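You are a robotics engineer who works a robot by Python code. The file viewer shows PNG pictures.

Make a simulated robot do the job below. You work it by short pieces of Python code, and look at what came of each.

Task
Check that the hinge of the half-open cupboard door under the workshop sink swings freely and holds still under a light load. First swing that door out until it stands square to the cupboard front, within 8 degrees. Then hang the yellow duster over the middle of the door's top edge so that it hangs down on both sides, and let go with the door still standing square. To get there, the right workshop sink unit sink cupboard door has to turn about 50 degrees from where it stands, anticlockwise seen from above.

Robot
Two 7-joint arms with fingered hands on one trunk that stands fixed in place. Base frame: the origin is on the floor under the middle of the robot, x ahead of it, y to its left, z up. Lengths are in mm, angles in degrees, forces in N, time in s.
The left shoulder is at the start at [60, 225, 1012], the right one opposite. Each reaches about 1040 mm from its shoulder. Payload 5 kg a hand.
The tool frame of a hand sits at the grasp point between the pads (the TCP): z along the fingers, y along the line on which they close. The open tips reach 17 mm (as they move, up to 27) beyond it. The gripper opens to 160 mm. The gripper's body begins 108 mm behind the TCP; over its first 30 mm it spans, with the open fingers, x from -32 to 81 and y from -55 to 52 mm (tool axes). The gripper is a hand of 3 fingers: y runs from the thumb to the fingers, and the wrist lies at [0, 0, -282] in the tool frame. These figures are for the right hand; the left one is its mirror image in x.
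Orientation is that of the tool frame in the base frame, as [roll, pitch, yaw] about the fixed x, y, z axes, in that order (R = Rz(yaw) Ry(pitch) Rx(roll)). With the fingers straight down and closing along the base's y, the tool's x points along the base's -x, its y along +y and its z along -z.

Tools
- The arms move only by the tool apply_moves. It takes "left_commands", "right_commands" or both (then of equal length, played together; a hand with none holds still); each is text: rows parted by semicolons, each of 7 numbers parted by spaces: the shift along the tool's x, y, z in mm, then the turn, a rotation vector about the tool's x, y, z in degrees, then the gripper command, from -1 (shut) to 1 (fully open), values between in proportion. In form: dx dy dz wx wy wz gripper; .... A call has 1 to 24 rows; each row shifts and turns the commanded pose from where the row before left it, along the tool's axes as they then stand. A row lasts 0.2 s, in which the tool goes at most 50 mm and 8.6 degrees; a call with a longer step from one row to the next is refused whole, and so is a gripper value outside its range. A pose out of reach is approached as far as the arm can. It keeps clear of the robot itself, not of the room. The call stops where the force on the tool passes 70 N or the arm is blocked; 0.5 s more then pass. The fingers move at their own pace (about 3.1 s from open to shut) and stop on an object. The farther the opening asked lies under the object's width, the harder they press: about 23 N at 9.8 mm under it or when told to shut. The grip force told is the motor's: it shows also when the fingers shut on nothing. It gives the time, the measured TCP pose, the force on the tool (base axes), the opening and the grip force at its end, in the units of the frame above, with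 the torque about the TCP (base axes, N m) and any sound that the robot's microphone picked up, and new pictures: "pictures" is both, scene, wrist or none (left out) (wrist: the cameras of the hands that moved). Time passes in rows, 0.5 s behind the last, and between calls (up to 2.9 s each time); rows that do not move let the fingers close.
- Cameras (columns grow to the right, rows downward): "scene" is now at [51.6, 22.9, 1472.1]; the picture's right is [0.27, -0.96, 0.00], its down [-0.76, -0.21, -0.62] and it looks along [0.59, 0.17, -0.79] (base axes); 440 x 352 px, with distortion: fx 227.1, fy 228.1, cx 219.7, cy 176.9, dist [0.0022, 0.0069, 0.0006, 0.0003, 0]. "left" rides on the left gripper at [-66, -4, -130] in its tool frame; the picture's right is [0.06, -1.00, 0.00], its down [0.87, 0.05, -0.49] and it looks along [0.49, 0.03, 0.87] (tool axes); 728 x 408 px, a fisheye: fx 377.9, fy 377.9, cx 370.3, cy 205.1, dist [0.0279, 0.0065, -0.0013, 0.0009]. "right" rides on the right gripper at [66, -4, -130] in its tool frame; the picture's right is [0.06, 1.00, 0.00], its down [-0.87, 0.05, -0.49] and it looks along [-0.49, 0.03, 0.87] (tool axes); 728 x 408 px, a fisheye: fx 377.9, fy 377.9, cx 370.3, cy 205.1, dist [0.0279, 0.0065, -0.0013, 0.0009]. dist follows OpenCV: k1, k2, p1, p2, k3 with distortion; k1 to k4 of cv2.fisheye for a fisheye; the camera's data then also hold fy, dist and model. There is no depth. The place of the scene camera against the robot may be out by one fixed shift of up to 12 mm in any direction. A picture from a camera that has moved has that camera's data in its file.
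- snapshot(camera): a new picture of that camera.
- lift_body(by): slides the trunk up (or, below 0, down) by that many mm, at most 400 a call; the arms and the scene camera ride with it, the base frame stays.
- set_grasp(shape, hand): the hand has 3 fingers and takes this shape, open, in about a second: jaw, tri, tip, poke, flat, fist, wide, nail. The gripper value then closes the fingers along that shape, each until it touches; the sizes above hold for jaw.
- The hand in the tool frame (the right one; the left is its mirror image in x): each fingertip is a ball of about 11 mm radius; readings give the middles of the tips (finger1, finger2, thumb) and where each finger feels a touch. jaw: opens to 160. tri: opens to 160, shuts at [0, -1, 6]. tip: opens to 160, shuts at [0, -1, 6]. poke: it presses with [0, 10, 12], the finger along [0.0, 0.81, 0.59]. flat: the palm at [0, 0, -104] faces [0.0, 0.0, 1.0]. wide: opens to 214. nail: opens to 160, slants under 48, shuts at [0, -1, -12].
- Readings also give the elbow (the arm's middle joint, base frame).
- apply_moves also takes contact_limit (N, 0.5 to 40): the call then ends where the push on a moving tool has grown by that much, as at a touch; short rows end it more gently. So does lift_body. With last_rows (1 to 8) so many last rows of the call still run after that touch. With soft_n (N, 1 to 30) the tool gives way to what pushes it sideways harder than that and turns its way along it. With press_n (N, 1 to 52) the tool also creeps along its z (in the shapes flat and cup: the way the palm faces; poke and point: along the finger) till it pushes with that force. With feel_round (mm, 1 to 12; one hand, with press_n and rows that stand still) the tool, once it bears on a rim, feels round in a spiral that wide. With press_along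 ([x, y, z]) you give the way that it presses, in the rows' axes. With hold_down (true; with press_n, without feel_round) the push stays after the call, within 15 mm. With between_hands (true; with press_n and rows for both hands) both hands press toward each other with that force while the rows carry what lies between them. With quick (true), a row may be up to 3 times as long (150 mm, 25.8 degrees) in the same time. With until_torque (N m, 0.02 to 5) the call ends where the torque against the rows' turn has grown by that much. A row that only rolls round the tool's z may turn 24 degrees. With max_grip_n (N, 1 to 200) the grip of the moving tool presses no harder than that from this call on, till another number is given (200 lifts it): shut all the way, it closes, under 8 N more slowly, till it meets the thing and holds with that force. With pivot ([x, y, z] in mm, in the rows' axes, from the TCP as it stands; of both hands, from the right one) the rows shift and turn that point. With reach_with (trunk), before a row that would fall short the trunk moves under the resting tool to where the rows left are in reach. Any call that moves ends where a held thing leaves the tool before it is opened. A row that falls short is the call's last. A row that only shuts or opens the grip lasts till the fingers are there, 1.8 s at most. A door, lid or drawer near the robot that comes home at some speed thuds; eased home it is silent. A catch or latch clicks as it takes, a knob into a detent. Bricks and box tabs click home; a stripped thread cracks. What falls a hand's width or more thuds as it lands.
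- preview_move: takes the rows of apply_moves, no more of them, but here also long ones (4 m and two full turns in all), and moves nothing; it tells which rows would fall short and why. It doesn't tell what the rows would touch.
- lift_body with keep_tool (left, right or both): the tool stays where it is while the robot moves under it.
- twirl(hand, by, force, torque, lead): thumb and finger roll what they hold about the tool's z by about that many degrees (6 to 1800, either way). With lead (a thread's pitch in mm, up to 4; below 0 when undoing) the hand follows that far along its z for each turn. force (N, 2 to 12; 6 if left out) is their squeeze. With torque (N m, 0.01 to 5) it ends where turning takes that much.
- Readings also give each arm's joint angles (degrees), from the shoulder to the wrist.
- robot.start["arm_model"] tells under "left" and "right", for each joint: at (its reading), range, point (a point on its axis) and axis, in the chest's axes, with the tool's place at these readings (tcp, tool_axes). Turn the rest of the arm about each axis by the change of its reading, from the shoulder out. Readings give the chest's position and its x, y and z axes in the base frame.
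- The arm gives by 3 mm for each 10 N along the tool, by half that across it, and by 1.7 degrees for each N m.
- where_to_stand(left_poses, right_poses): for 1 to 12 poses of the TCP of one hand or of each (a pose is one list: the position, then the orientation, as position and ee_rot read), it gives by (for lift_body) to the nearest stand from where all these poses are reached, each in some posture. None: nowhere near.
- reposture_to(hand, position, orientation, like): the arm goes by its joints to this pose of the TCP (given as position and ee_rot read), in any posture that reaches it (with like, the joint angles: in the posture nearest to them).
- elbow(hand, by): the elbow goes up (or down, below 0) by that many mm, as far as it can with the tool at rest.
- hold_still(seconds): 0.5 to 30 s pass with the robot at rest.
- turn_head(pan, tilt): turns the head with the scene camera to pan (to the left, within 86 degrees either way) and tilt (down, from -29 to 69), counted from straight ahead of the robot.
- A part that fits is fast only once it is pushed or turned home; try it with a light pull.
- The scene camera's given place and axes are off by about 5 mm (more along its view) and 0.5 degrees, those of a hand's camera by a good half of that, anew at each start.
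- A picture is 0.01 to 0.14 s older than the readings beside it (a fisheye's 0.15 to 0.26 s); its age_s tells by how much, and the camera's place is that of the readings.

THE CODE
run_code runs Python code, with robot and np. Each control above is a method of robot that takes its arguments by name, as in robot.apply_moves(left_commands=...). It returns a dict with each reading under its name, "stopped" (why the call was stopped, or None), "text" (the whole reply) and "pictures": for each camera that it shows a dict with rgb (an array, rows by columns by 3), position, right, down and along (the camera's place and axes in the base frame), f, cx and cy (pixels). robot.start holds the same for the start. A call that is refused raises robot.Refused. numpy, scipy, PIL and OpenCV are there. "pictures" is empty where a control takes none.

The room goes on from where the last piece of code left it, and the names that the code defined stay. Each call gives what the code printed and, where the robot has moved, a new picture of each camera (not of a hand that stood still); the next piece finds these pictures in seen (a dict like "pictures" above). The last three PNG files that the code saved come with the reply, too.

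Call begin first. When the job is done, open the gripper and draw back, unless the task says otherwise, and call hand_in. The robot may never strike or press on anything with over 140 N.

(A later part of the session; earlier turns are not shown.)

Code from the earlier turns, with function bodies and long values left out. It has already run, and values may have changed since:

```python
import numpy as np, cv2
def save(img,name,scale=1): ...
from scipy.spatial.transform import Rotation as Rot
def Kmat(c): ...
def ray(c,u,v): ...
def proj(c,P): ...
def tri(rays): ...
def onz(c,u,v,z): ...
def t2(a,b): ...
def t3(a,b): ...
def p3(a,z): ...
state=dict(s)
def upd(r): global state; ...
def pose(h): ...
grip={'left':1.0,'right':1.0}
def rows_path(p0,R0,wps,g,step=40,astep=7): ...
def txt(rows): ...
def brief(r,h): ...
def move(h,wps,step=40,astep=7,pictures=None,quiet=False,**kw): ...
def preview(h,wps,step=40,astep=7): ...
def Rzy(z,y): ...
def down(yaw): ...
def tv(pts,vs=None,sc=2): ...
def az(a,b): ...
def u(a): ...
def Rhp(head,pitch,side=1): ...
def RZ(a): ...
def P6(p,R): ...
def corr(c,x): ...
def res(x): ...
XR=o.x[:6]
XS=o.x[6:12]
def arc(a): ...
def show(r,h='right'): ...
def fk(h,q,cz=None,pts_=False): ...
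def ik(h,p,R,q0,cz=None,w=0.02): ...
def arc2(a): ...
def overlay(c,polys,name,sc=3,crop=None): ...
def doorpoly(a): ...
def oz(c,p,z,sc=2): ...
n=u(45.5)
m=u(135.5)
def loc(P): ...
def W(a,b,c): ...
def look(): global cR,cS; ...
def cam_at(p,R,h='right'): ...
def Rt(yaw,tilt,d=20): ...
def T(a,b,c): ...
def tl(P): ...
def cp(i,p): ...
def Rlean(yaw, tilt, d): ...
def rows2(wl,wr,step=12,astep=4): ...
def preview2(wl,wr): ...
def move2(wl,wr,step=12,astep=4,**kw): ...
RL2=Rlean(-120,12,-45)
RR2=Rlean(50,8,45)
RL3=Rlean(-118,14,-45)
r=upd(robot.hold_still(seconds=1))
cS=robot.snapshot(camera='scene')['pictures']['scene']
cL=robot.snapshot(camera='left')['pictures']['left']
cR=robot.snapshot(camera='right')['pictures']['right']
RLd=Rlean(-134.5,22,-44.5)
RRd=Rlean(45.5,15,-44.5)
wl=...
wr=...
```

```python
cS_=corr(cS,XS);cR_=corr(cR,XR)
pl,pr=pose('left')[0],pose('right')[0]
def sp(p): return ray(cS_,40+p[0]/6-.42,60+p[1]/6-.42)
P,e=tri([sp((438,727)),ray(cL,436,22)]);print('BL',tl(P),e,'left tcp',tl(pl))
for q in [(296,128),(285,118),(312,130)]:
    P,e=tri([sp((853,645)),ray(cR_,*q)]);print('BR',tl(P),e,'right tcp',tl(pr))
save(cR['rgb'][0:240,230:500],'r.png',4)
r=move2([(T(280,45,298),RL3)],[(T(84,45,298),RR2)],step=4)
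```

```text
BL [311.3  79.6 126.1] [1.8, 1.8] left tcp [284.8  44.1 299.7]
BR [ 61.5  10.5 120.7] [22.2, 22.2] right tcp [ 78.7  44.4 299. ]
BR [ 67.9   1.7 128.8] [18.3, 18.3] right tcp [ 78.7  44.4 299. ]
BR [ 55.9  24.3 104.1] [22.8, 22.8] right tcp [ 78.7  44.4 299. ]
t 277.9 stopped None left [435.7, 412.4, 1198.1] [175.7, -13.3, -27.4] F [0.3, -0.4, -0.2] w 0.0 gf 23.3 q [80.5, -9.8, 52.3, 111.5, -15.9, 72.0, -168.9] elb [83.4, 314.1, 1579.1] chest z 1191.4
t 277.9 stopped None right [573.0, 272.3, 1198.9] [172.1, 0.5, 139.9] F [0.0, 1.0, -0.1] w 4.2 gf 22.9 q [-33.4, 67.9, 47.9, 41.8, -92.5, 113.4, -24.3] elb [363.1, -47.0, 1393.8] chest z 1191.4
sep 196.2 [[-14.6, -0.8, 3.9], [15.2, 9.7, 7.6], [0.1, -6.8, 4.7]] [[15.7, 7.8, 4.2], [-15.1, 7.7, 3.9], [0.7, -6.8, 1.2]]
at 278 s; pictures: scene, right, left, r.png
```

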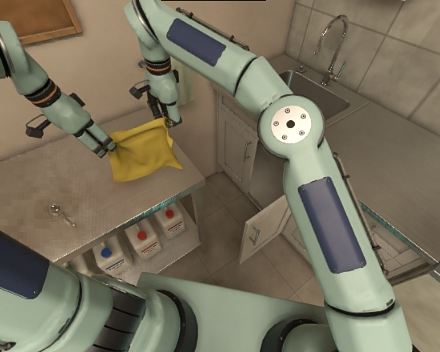

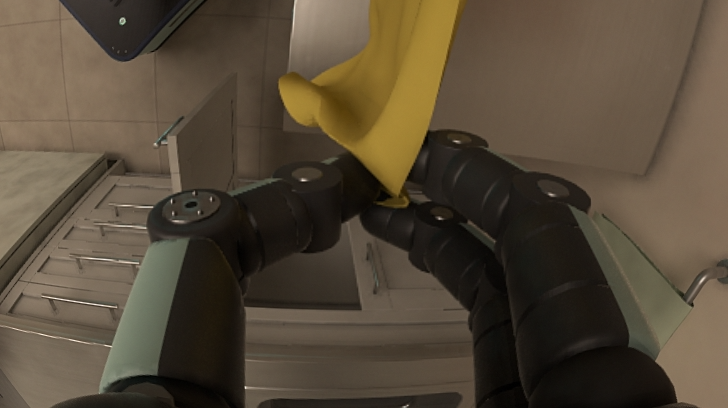

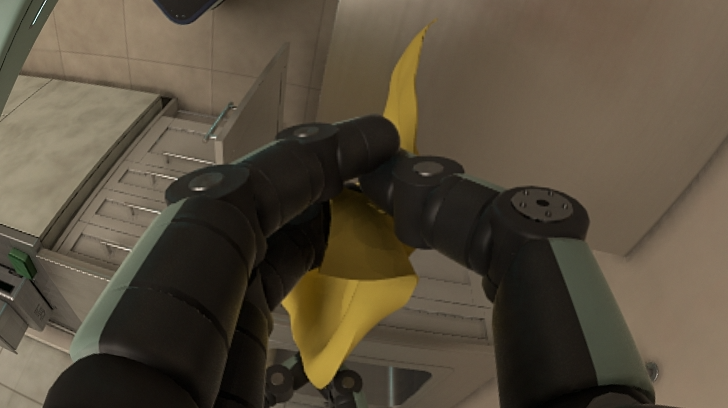

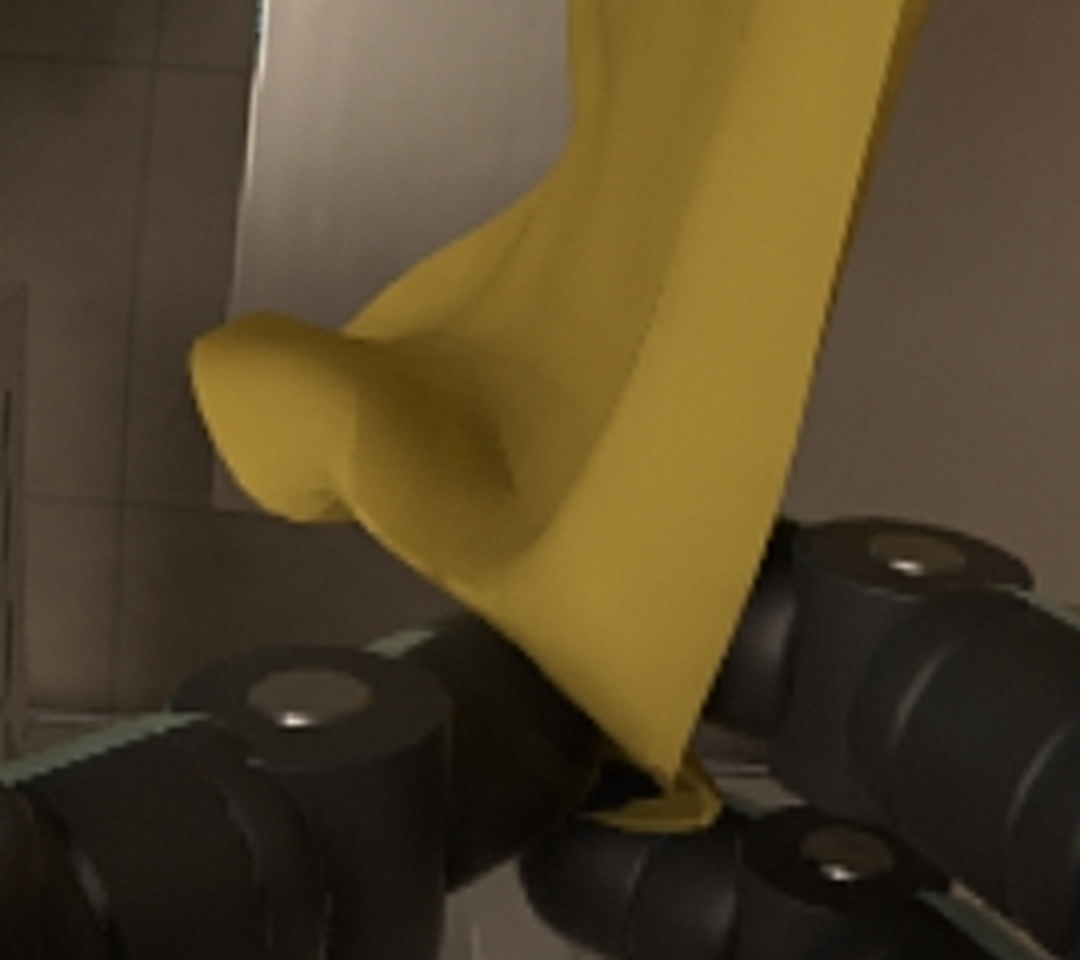

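```python
wl=[(W(400,180,465),Rlean(-120,16,-45)),(W(105,95,310),RLd)]
wr=[(W(206,180,465),Rlean(48,7,0)),(W(-89,95,310),RRd)]
r=move2(wl,wr,step=14,astep=3)
r=upd(robot.hold_still(seconds=1))
print(r['left_mean force'],r['right_mean force'])
def look3():
    global cS,cL,cR
    cS=corr(robot.snapshot(camera='scene')['pictures']['scene'],XS)
    cL=robot.snapshot(camera='left')['pictures']['left'];cR=corr(robot.snapshot(camera='right')['pictures']['right'],XR)
    save(cS['rgb'][110:280,190:360],'s.png',6)
look3()
```

```text
t 289.5 stopped None left [641.3, -16.3, 1039.0] [179.9, -22.2, -44.3] F [-0.6, 1.1, 0.2] w 0.0 gf 23.0 q [10.8, 48.7, 46.5, 100.5, -79.9, 55.2, -82.3] elb [379.1, 337.6, 1410.2] chest z 1192.1
t 289.5 stopped None right [781.5, -152.8, 1039.1] [179.6, 15.4, 135.7] F [-0.6, 0.2, -0.3] w 4.2 gf 22.9 q [5.8, 61.7, 42.2, 61.6, -99.8, 94.6, -34.0] elb [429.2, -295.9, 1345.4] chest z 1192.1
sep 195.7 [[-15.1, -2.8, 4.7], [15.2, 9.7, 7.6], [0.1, -6.8, 4.7]] [[15.7, 7.8, 4.2], [-15.1, 7.7, 3.9], [0.7, -6.8, 1.2]]
[0.25, -0.13, -0.15] [0.2, -0.03, -0.13]
at 291 s; pictures: scene, right, left, s.png
```

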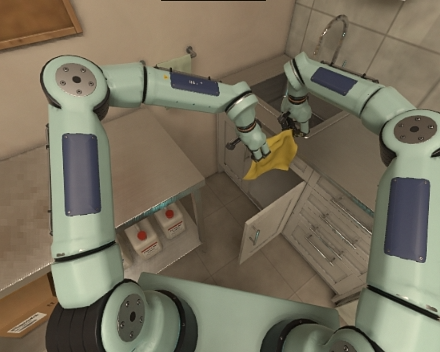

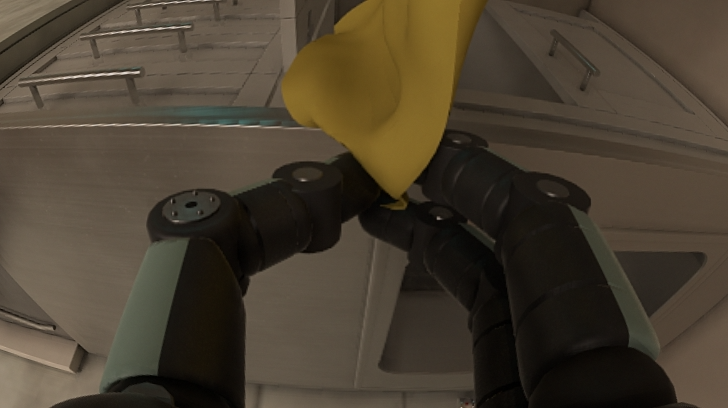

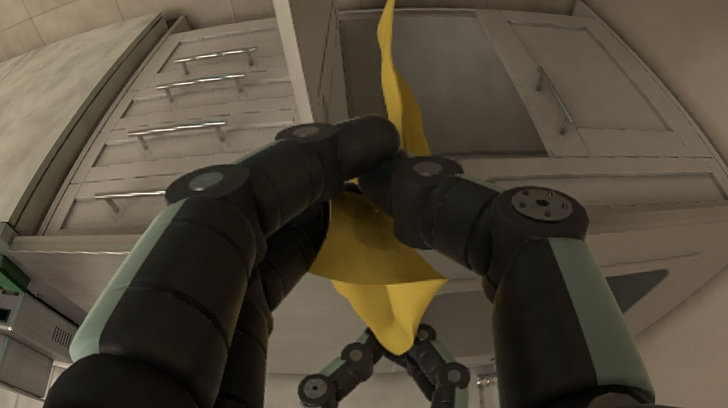

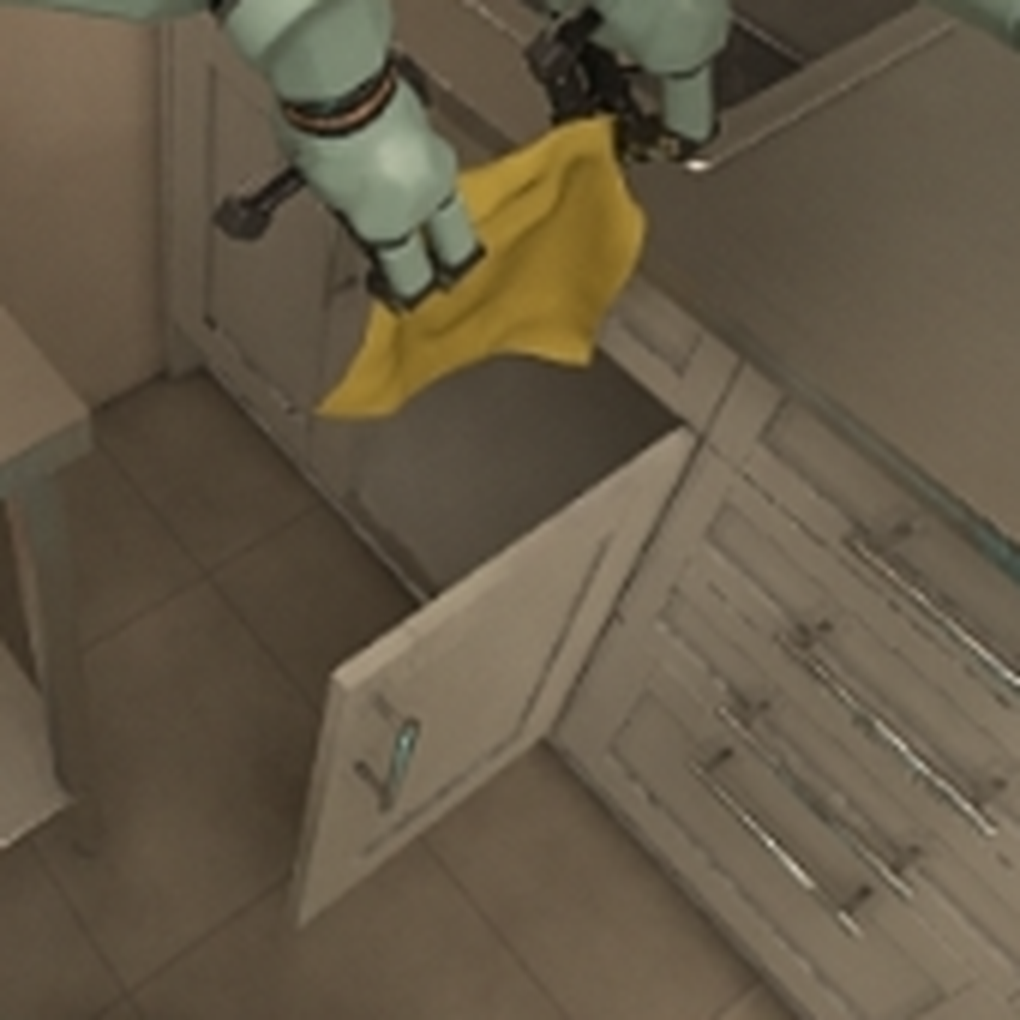

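```python
pl2,pr2=pose('left')[0],pose('right')[0]
def sq(p): return ray(cS,190+p[0]/6-.42,110+p[1]/6-.42)
def sh(rr,d): return (rr[0]+d,rr[1])
P,e=tri([sq((590,365)),sh(sp((853,645)),pr2-pr)]);print('BR',loc(P),e,'right',loc(pr2),proj(cR,P),proj(cL,P))
P,e=tri([sq((315,414)),sh(sp((438,727)),pl2-pl)]);print('BL',loc(P),e,'left',loc(pl2),proj(cL,P))
P,e=tri([sq((315,414)),ray(cL,395,-4)]);print('BL',loc(P),e)
P,e=tri([sq((645,228)),ray(cR,283,95)]);print('bulge',loc(P),e)
for z in (80,100,120,140): print(z,loc(onz(cS,190+590/6-.42,110+365/6-.42,729+z)),loc(onz(cS,190+500/6-.42,110+352/6-.42,729+z)),loc(onz(cS,190+395/6-.42,110+413/6-.42,729+z)))
```

```text
BR [-82.6  57.1 120.3] [5.5, 5.5] right [-89.2  94.8 310.1] [[325.6  18.9]] [[341.5 172.1]]
BL [130.8 127.7 139. ] [0.6, 0.6] left [106.3  93.9 310.1] [[410.2 -21.8]]
BL [130.8 118.1 153.4] [7.8, 7.8]
bulge [-77.4  51.4 264.9] [2.1, 2.1]
80 [-108.9   69.9   80. ] [-60.1 121.2  80. ] [ 48.6 123.9  80. ]
100 [-93.2  61.1 100. ] [-45.5 111.3 100. ] [ 60.6 113.8 100. ]
120 [-77.5  52.3 120. ] [-30.9 101.3 120. ] [ 72.6 103.8 120. ]
140 [-61.7  43.6 140. ] [-16.4  91.3 140. ] [ 84.5  93.8 140. ]
at 291 s; pictures: none, as the robot has not moved
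```

```python
def Rp(R,a): return Rot.from_rotvec(np.cross([0,0,-1],n)*np.radians(a))*R  # fingers turn toward +n
print(Rp(RLd,45).apply([0,0,1])@np.stack([m,n,[0,0,1]],1)*100)
RLe=Rlean(-134.5,20,-44.5)
wl=[(W(102,95,150),Rp(RLe,5)),(W(102,40,72),Rp(RLe,15)),(W(102,-10,52),Rp(RLe,25)),(W(102,-42,32),Rp(RLe,38)),(W(102,-54,-3),Rp(RLe,48)),(W(110,-130,0),Rp(RLe,48)),(W(130,-140,150),Rp(RLe,30))]
wr=[(W(-93,95,160),Rp(RRd,5)),(W(-93,40,86),Rp(RRd,15)),(W(-93,-14,66),Rp(RRd,25)),(W(-93,-54,40),Rp(RRd,38)),(W(-93,-68,-5),Rp(RRd,48)),(W(-93,-140,0),Rp(RRd,48)),(W(-80,-150,150),Rp(RRd,30))]
preview2(wl,wr)
for h,w_ in (('left',wl),('right',wr)):
    q=np.array(state[h+'_joint angles'])
    for w in w_:
        q,e=ik(h,np.array(w[0],float),w[1],q);PP=fk(h,q,pts_=True)[2];print(h,q.round(),round(e,1),'wrist',loc(PP[5]).round(),'elb',loc(PP[3]).round())
```

```text
[-37.5  65.6 -65.6]
every row is in reach
left fingertips at the last pose, as now bent (base frame): [[456.0, -152.0, 872.0], [467.0, -183.0, 871.0], [467.0, -161.0, 877.0]]
right fingertips at the last pose, as now bent (base frame): [[601.0, -303.0, 878.0], [618.0, -327.0, 884.0], [599.0, -324.0, 876.0]]
left [   8.   62.   36.  102. -102.   48.  -63.] 0.0 wrist [198.  72. 414.] elb [482. 174. 602.]
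left [  -1.   72.   30.  105. -129.   58.  -41.] 0.0 wrist [198. -28. 328.] elb [414. 138. 556.]
left [ -13.   78.   25.  105. -138.   70.  -32.] 0.0 wrist [ 198. -122.  292.] elb [357.  71. 545.]
left [ -26.   86.   19.  101. -141.   83.  -30.] 0.0 wrist [ 198. -205.  241.] elb [310. -18. 522.]
left [ -34.   95.   14.   92. -141.   90.  -31.] 0.0 wrist [ 198. -251.  174.] elb [291. -86. 475.]
left [ -41.   98.   18.   90. -137.   94.  -32.] 0.0 wrist [ 206. -327.  177.] elb [ 287. -140.  469.]
left [ -28.   74.   33.  112. -130.   89.  -33.] 0.0 wrist [ 226. -272.  379.] elb [333. -21. 607.]
right [  14.   71.   44.   70. -106.   78.  -18.] 0.0 wrist [-20.  71. 431.] elb [  30. -265.  534.]
right [  30.   73.   47.   88. -119.   63.    1.] 0.0 wrist [-20. -30. 349.] elb [ -13. -356.  493.]
right [  46.   73.   52.  102. -133.   53.   13.] 0.0 wrist [ -20. -129.  313.] elb [ -28. -452.  461.]
right [  63.   81.   56.  108. -149.   43.   18.] 0.0 wrist [ -20. -222.  254.] elb [ -11. -552.  386.]
right [  73.   92.   57.  105. -156.   31.   18.] 0.0 wrist [ -20. -270.  177.] elb [  30. -598.  305.]
right [  81.   86.   55.  110. -154.   25.   17.] 0.0 wrist [ -20. -342.  182.] elb [  48. -658.  331.]
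right [  69.   59.   61.  124. -131.   46.   14.] 0.0 wrist [  -7. -286.  386.] elb [   6. -609.  534.]
at 294 s; pictures: scene
```

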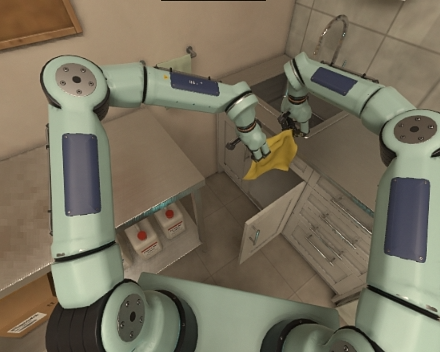

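```python
r=move2(wl[:2],wr[:2],step=9,astep=3)
print('elbows',loc(r['left_elbow']),loc(r['right_elbow']))
look3()
```

```text
t 303.2 stopped None left [607.3, -58.1, 798.9] [-164.1, -19.2, -50.1] F [-0.5, 0.5, 0.1] w 0.0 gf 23.1 q [-5.0, 70.6, 24.6, 105.0, -126.2, 52.6, -36.5] elb [448.3, 212.8, 1305.4] chest z 1193.8
t 303.2 stopped None right [745.9, -193.6, 816.2] [164.5, 14.2, 131.1] F [-0.7, 0.3, 0.4] w 4.2 gf 23.2 q [29.6, 72.0, 45.9, 88.3, -118.2, 61.3, 2.4] elb [413.7, -415.8, 1227.0] chest z 1193.8
sep 194.6 [[-15.1, -2.8, 4.7], [15.2, 9.7, 7.6], [-0.7, -6.7, 4.9]] [[15.7, 7.8, 4.2], [-14.4, 4.9, 4.0], [0.7, -6.8, 1.2]]
elbows [404.8 122.  576.4] [ -11.1 -350.6  498. ]
at 303 s; pictures: scene, right, left, s.png
```

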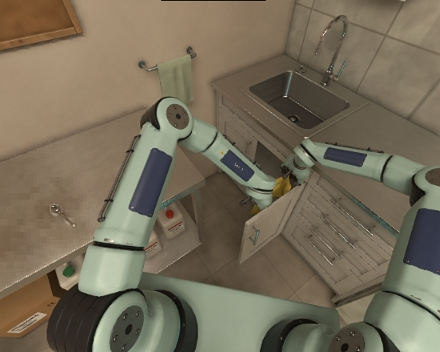

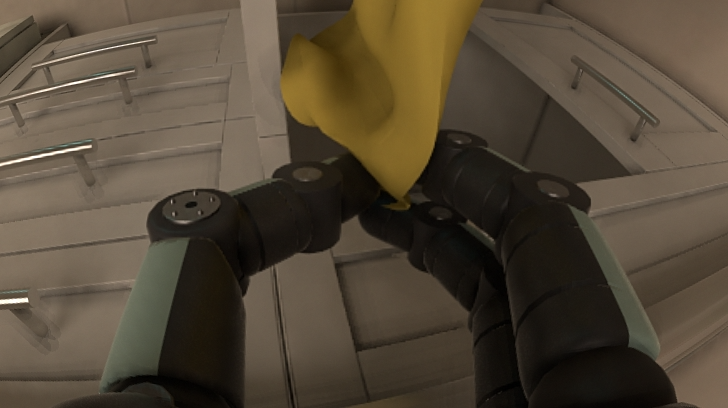

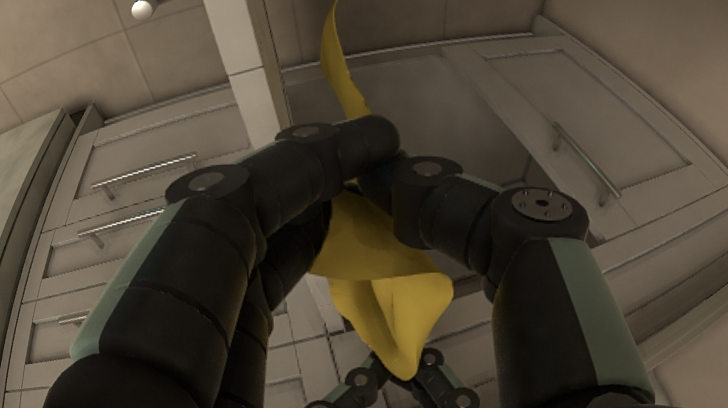

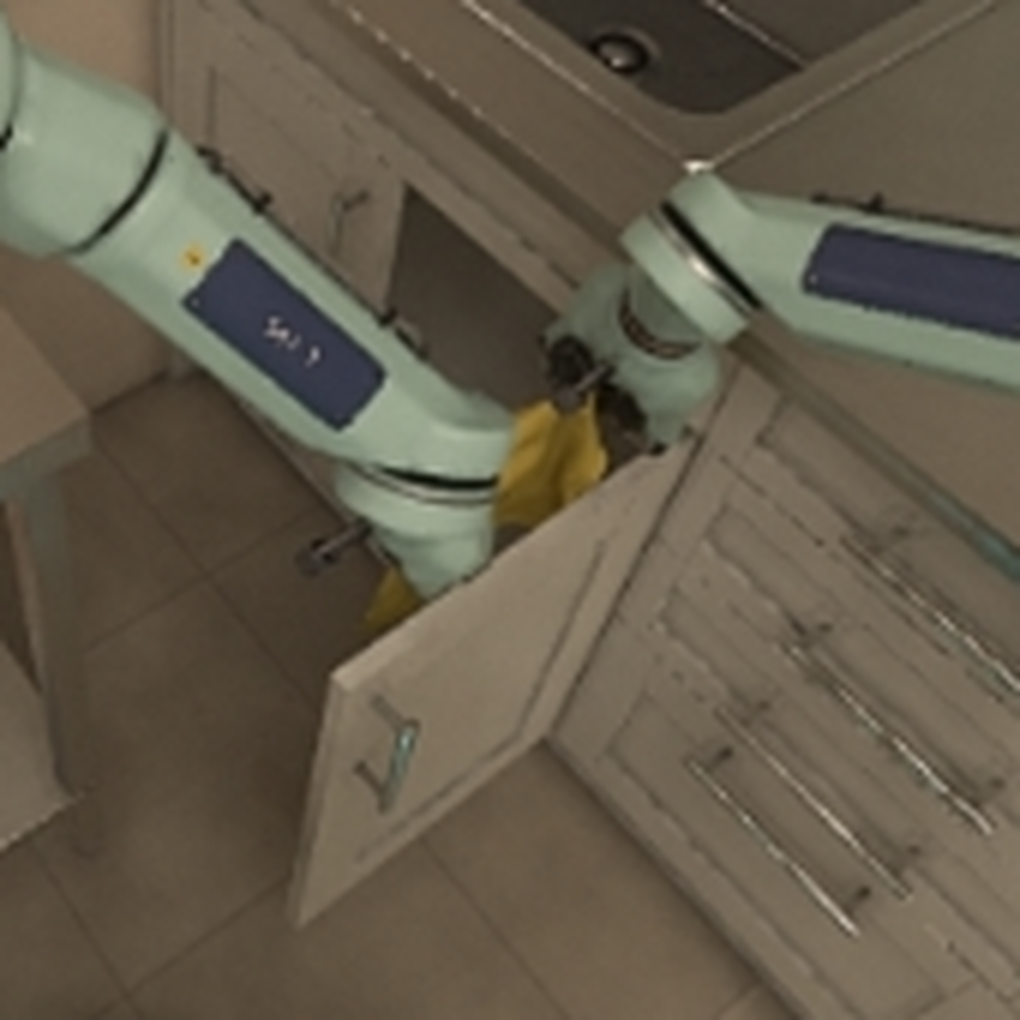

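```python
r=move2(wl[2:4],wr[2:4],step=5,astep=2)
print('elbows',loc(r['left_elbow']),loc(r['right_elbow']))
look3()
```

```text
t 309.1 stopped None left [548.1, -116.4, 763.1] [-140.3, -15.6, -57.1] F [1.0, -0.6, 0.1] w 0.0 gf 23.3 q [-29.1, 84.4, 15.2, 101.0, -137.1, 78.4, -26.3] elb [409.9, 29.1, 1265.2] chest z 1193.1
t 309.1 stopped None right [679.3, -264.2, 768.4] [141.2, 11.8, 126.4] F [-0.9, 0.1, -0.2] w 3.8 gf 22.9 q [60.3, 77.6, 52.3, 107.9, -149.2, 39.4, 24.3] elb [287.3, -553.9, 1139.7] chest z 1193.1
sep 197.7 [[-15.1, -2.8, 4.7], [15.2, 9.7, 7.6], [-0.7, -6.7, 4.9]] [[15.7, 7.8, 4.2], [-14.4, 4.9, 4.0], [0.7, -6.8, 1.2]]
elbows [303.5 -35.9 536.2] [ -17.7 -537.6  410.7]
at 309 s; pictures: scene, right, left, s.png
```

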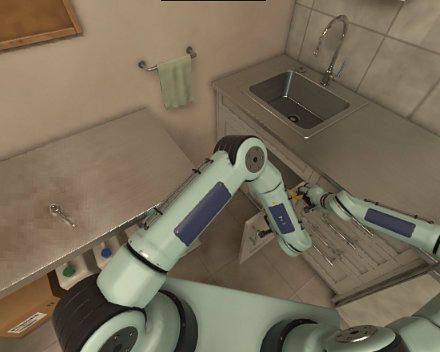

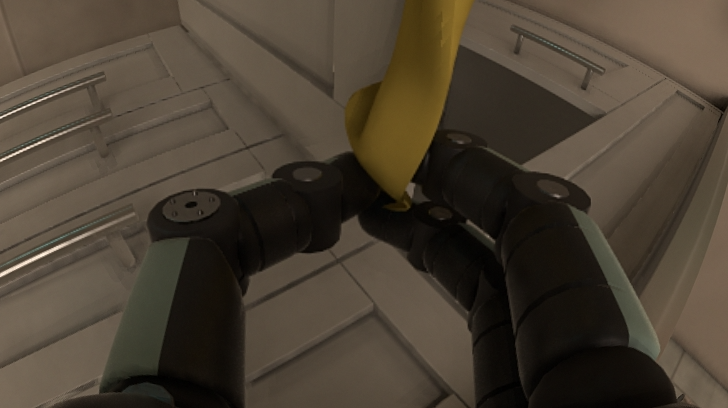

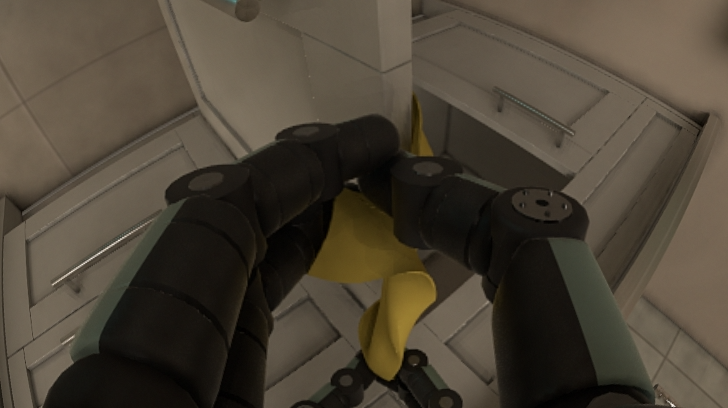

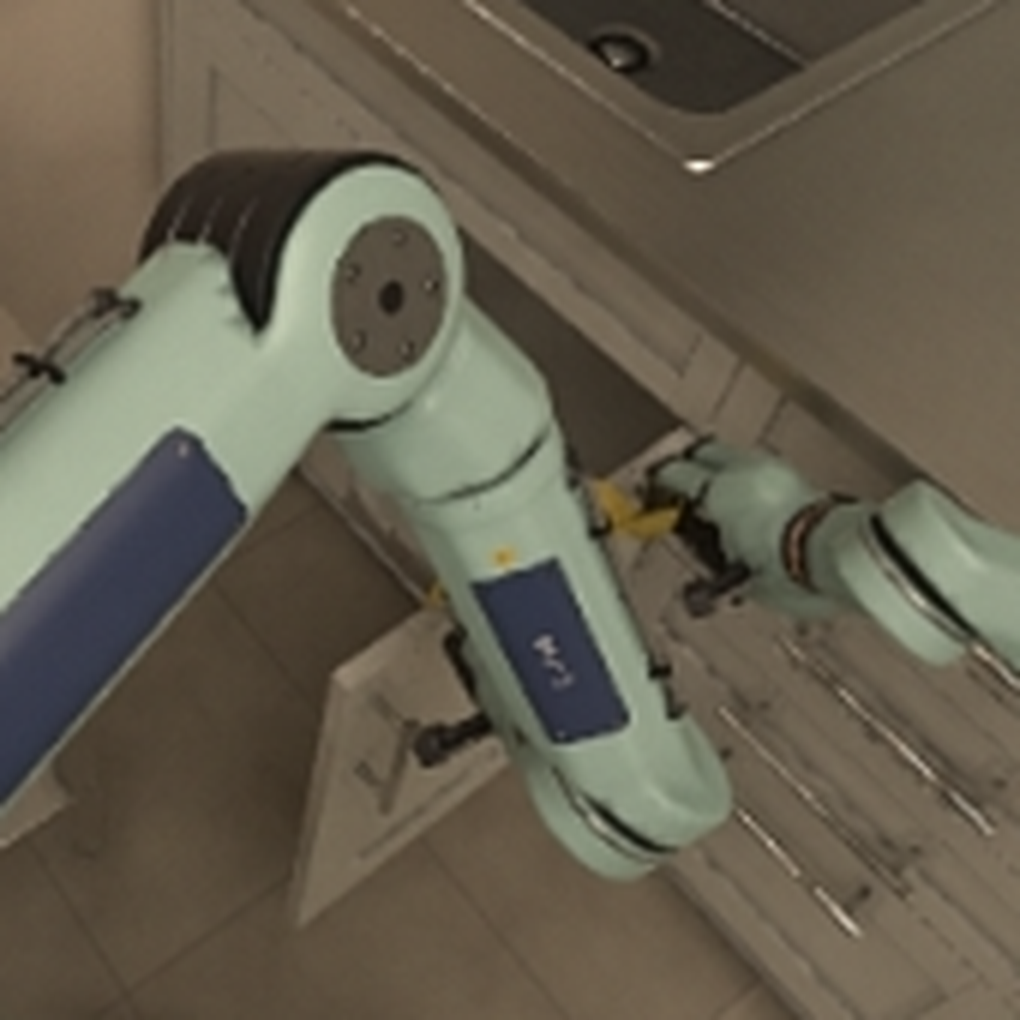

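```python
r=move2([(W(100,-54,-1),Rp(RLe,48))],[(W(-93,-68,-3),Rp(RRd,48))],step=4,astep=1.5,contact_limit=8)
print('elbows',loc(r['left_elbow']),loc(r['right_elbow']),loc(pose('left')[0]),loc(pose('right')[0]))
r=upd(robot.hold_still(seconds=3))
print(r['left_mean force'],r['right_mean force'])
look3();save(cL['rgb'],'l.png',2);save(cR['rgb'],'r.png',2)
```

```text
t 314.9 stopped None left [543.3, -124.8, 727.4] [-130.2, -13.0, -59.8] F [0.5, 0.4, 0.2] w 0.0 gf 23.1 q [-37.2, 93.8, 10.3, 92.1, -136.3, 84.9, -27.7] elb [371.9, -28.7, 1218.4] chest z 1191.9
t 314.9 stopped None right [672.4, -270.4, 725.6] [131.2, 10.5, 124.5] F [0.9, -0.1, -0.2] w 3.9 gf 23.1 q [71.9, 90.7, 56.6, 104.9, -157.4, 30.8, 19.9] elb [218.3, -565.5, 1040.4] chest z 1191.9
sep 194.6 [[-15.1, -2.8, 4.7], [15.2, 9.7, 7.6], [-0.7, -6.7, 4.9]] [[15.7, 7.8, 4.2], [-14.4, 4.9, 4.0], [0.7, -6.8, 1.2]]
elbows [ 290.1 -103.8  489.4] [  23.4 -594.3  311.4] [100.4 -52.2  -1.6] [-93.7 -65.5  -3.4]
[-0.05, -0.1, 0.13] [0.19, 0.26, 0.12]
at 318 s; pictures: scene, right, left, s.png, l.png, r.png
```

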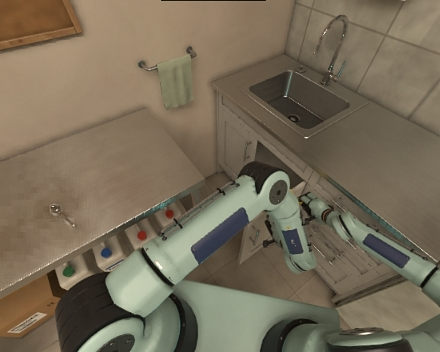

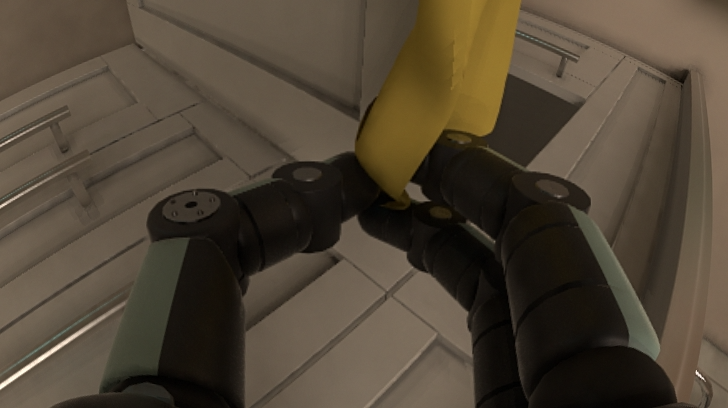

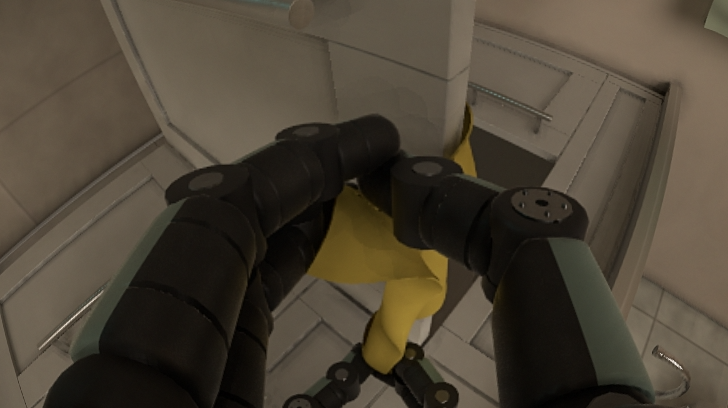

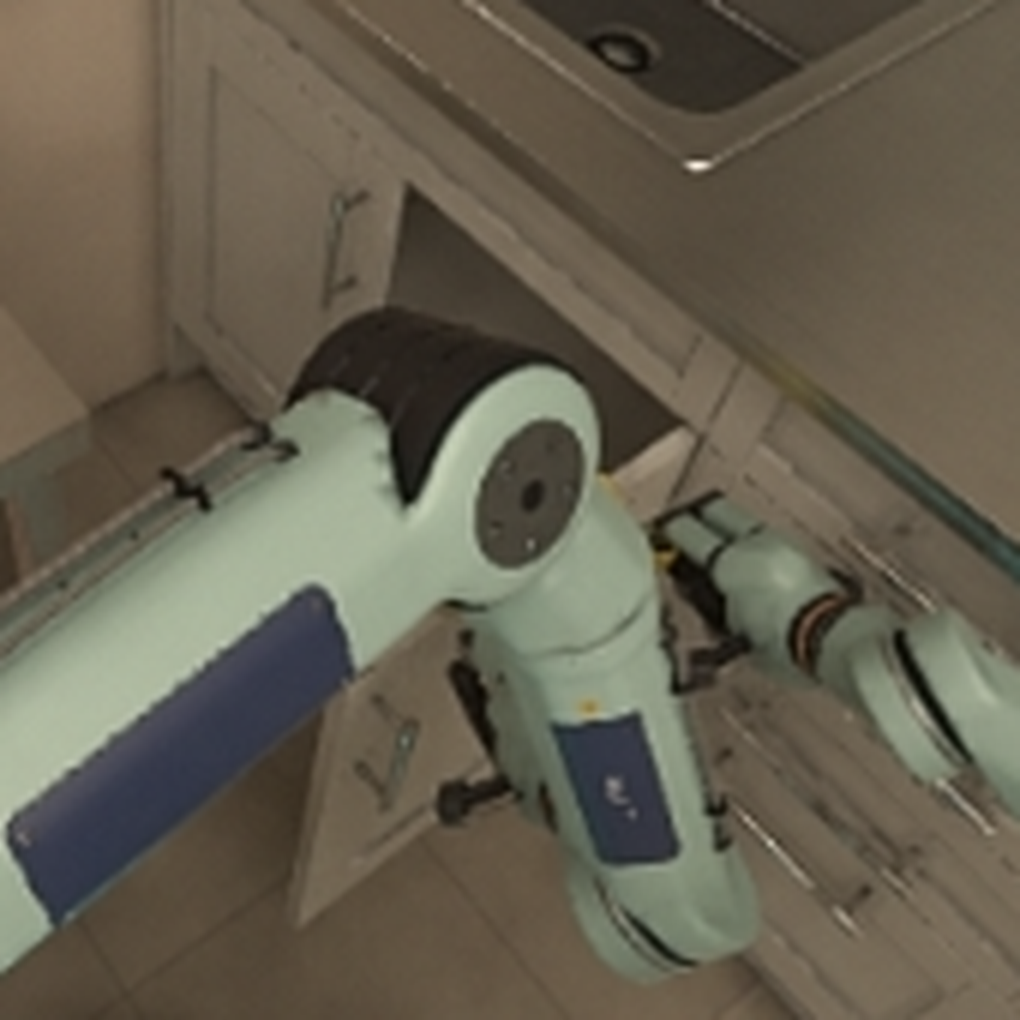

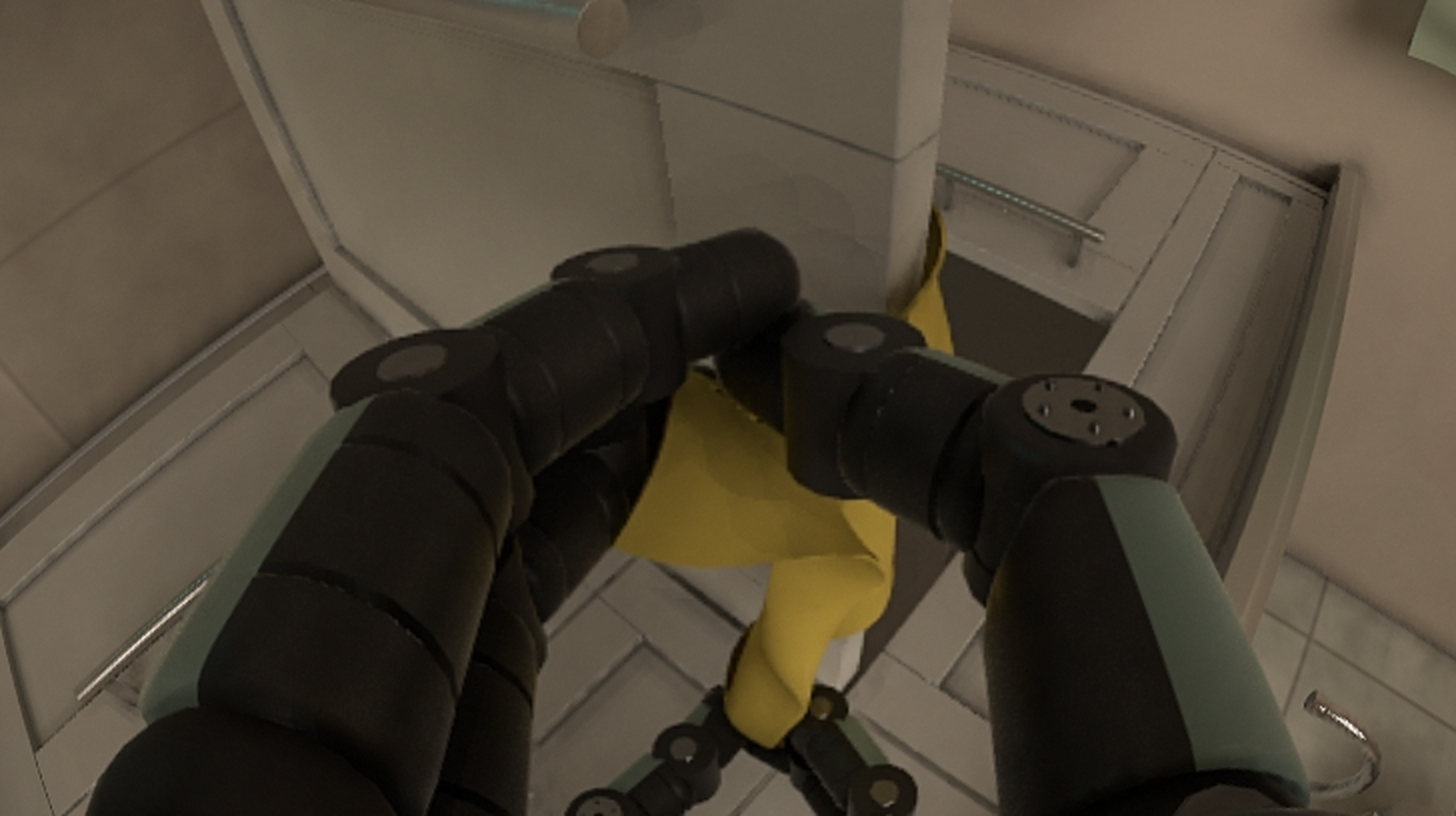

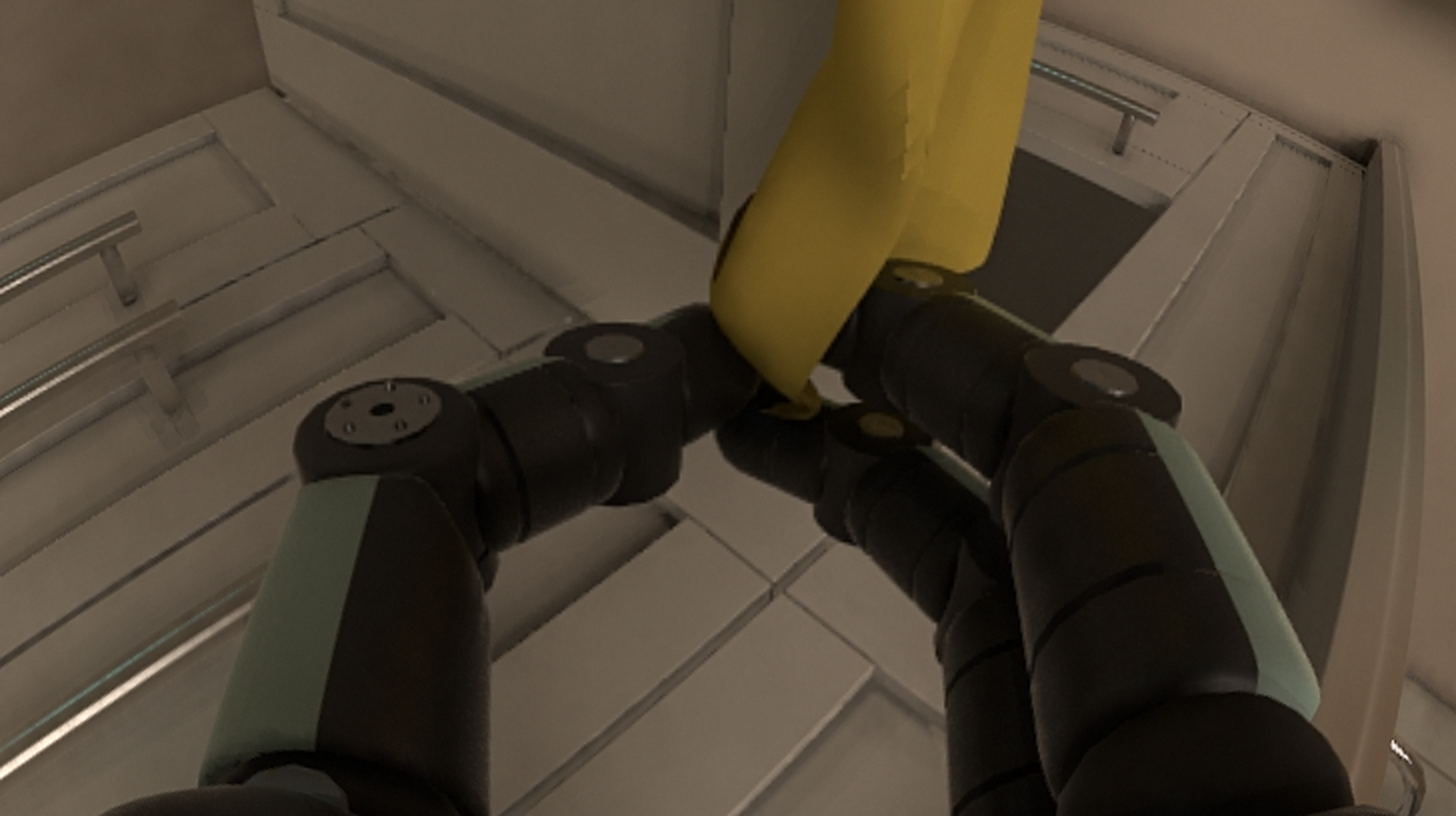

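```python
r=upd(robot.apply_moves(left_commands='0 0 0 0 0 0 -0.5; 0 0 0 0 0 0 -0.5; 0 0 0 0 0 0 -0.5')); grip['left']=-0.5
cL=robot.snapshot(camera='left')['pictures']['left'];save(cL['rgb'],'l0.png',1.5)
r=move('left',[(W(130,-85,-1),Rp(RLe,48)),(W(160,-120,20),Rp(RLe,45))],step=5)
look3();save(cL['rgb'],'l.png',2)
```

```text
t 324.4 stopped None left [454.2, -132.6, 748.9] [-133.6, -14.2, -58.6] F [-0.2, -0.2, 0.7] w 40.8 gf 0.1 q [-41.1, 91.4, 15.6, 103.3, -135.9, 90.9, -20.7] elb [355.9, -48.3, 1243.0] chest z 1193.1
at 324 s; pictures: scene, left, l0.png, s.png, l.png
```

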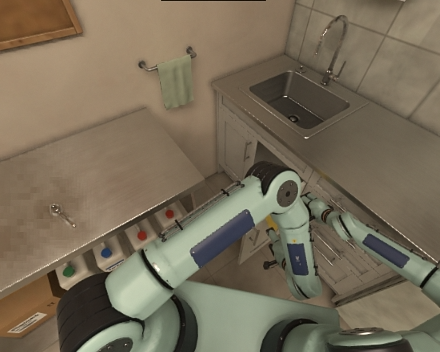

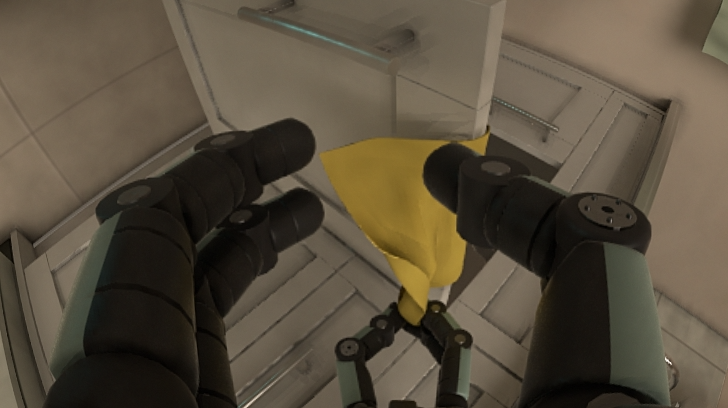

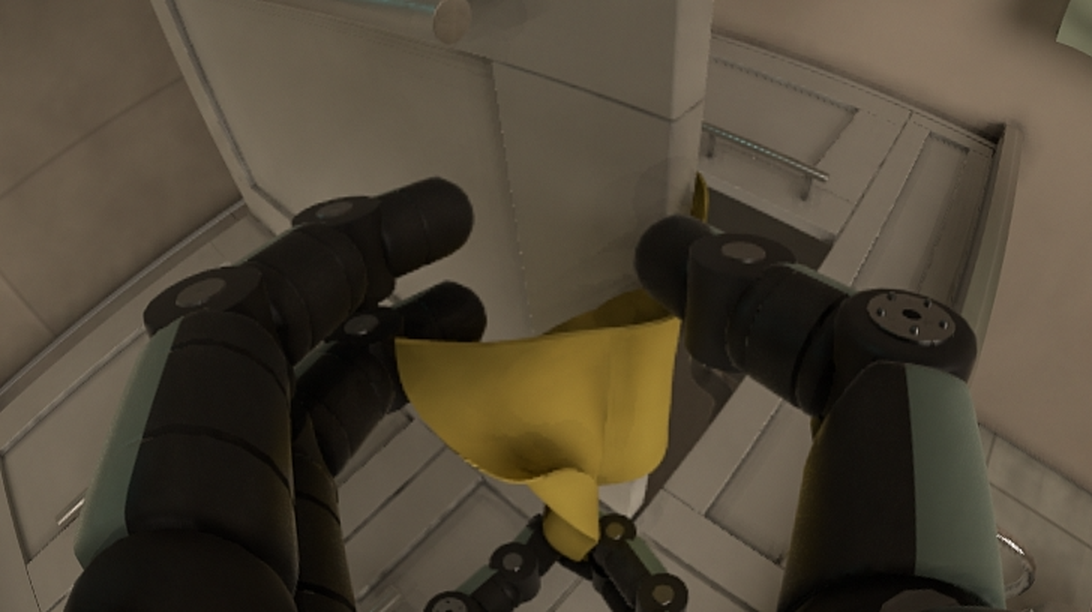

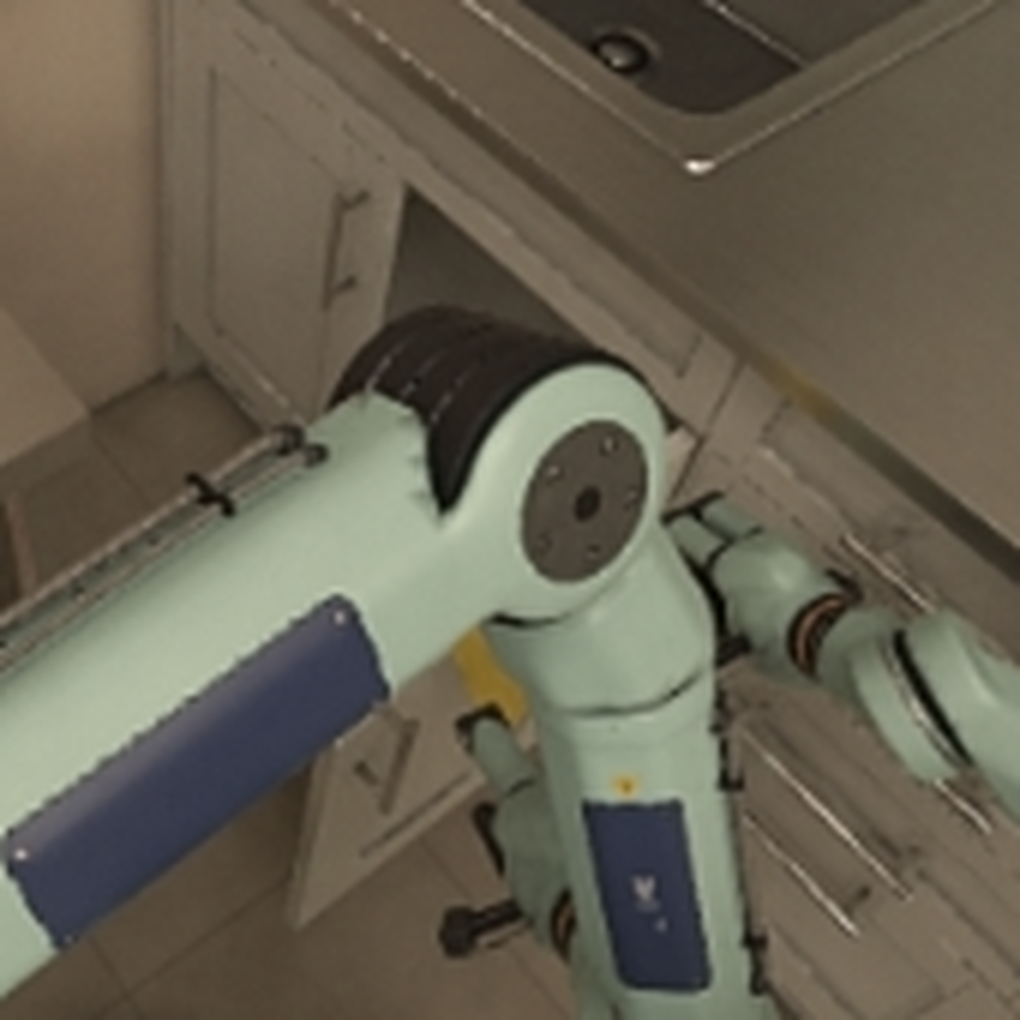

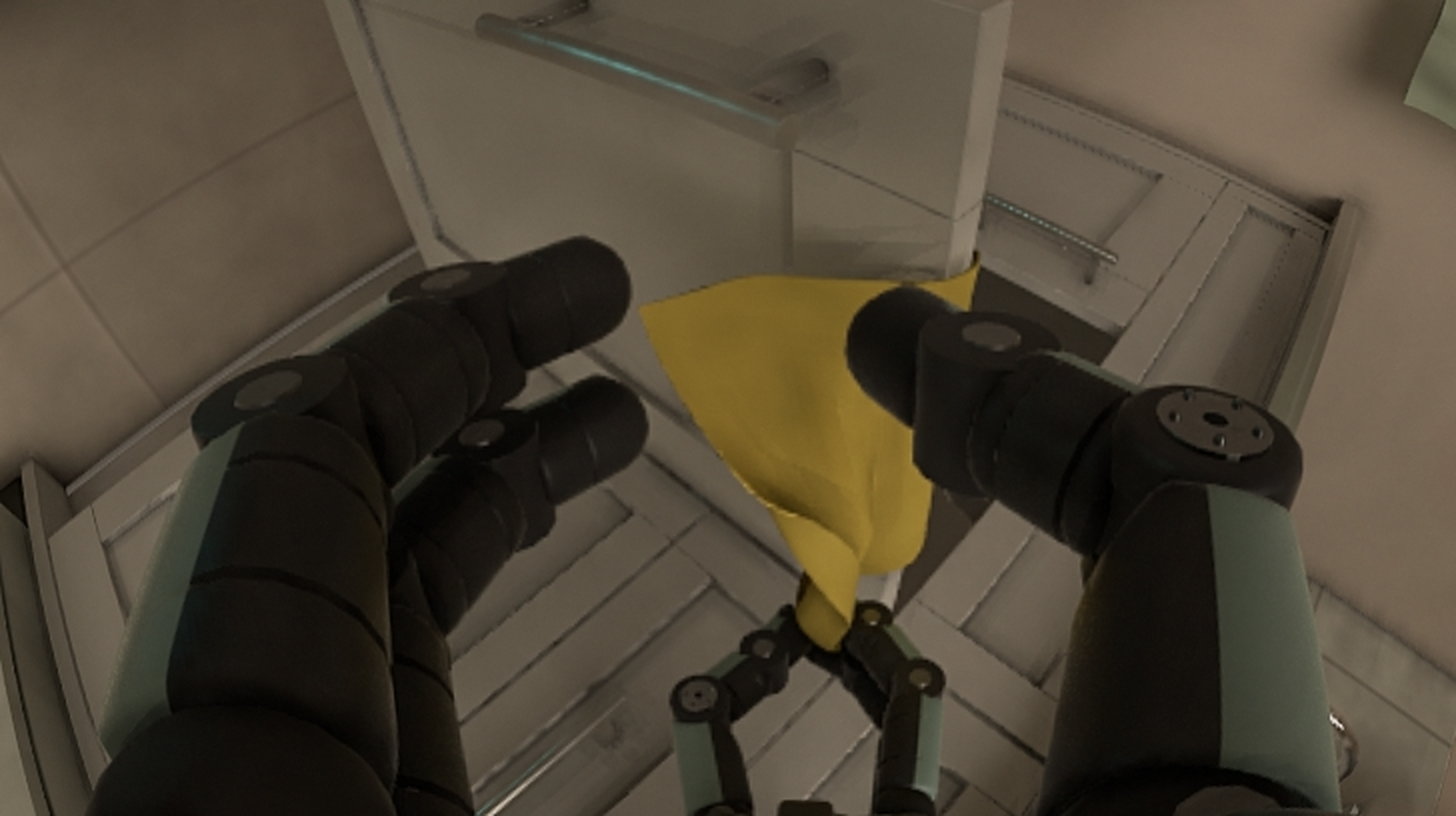

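```python
grip['left']=0.2
wv=[(W(180,-120,130),Rp(RLe,25)),(W(150,60,130),Rlean(-134.5,5,-44.5))]
preview('left',wv)
r=move('left',wv,step=15,astep=4)
look3();save(cL['rgb'],'l.png',2);vA=cL
```

```text
every row is in reach
left fingertips at the last pose, as now bent (base frame): [[553.0, -22.0, 853.0], [575.0, -43.0, 855.0], [608.0, 12.0, 855.0]]
t 329.1 stopped None left [585.2, -10.6, 859.3] [-179.9, -5.1, -44.7] F [-0.6, -0.2, -0.2] w 94.5 gf 0.0 q [5.9, 65.4, 37.3, 98.3, -90.3, 62.7, -77.6] elb [438.0, 286.9, 1317.3] chest z 1191.5
at 329 s; pictures: scene, left, s.png, l.png
```

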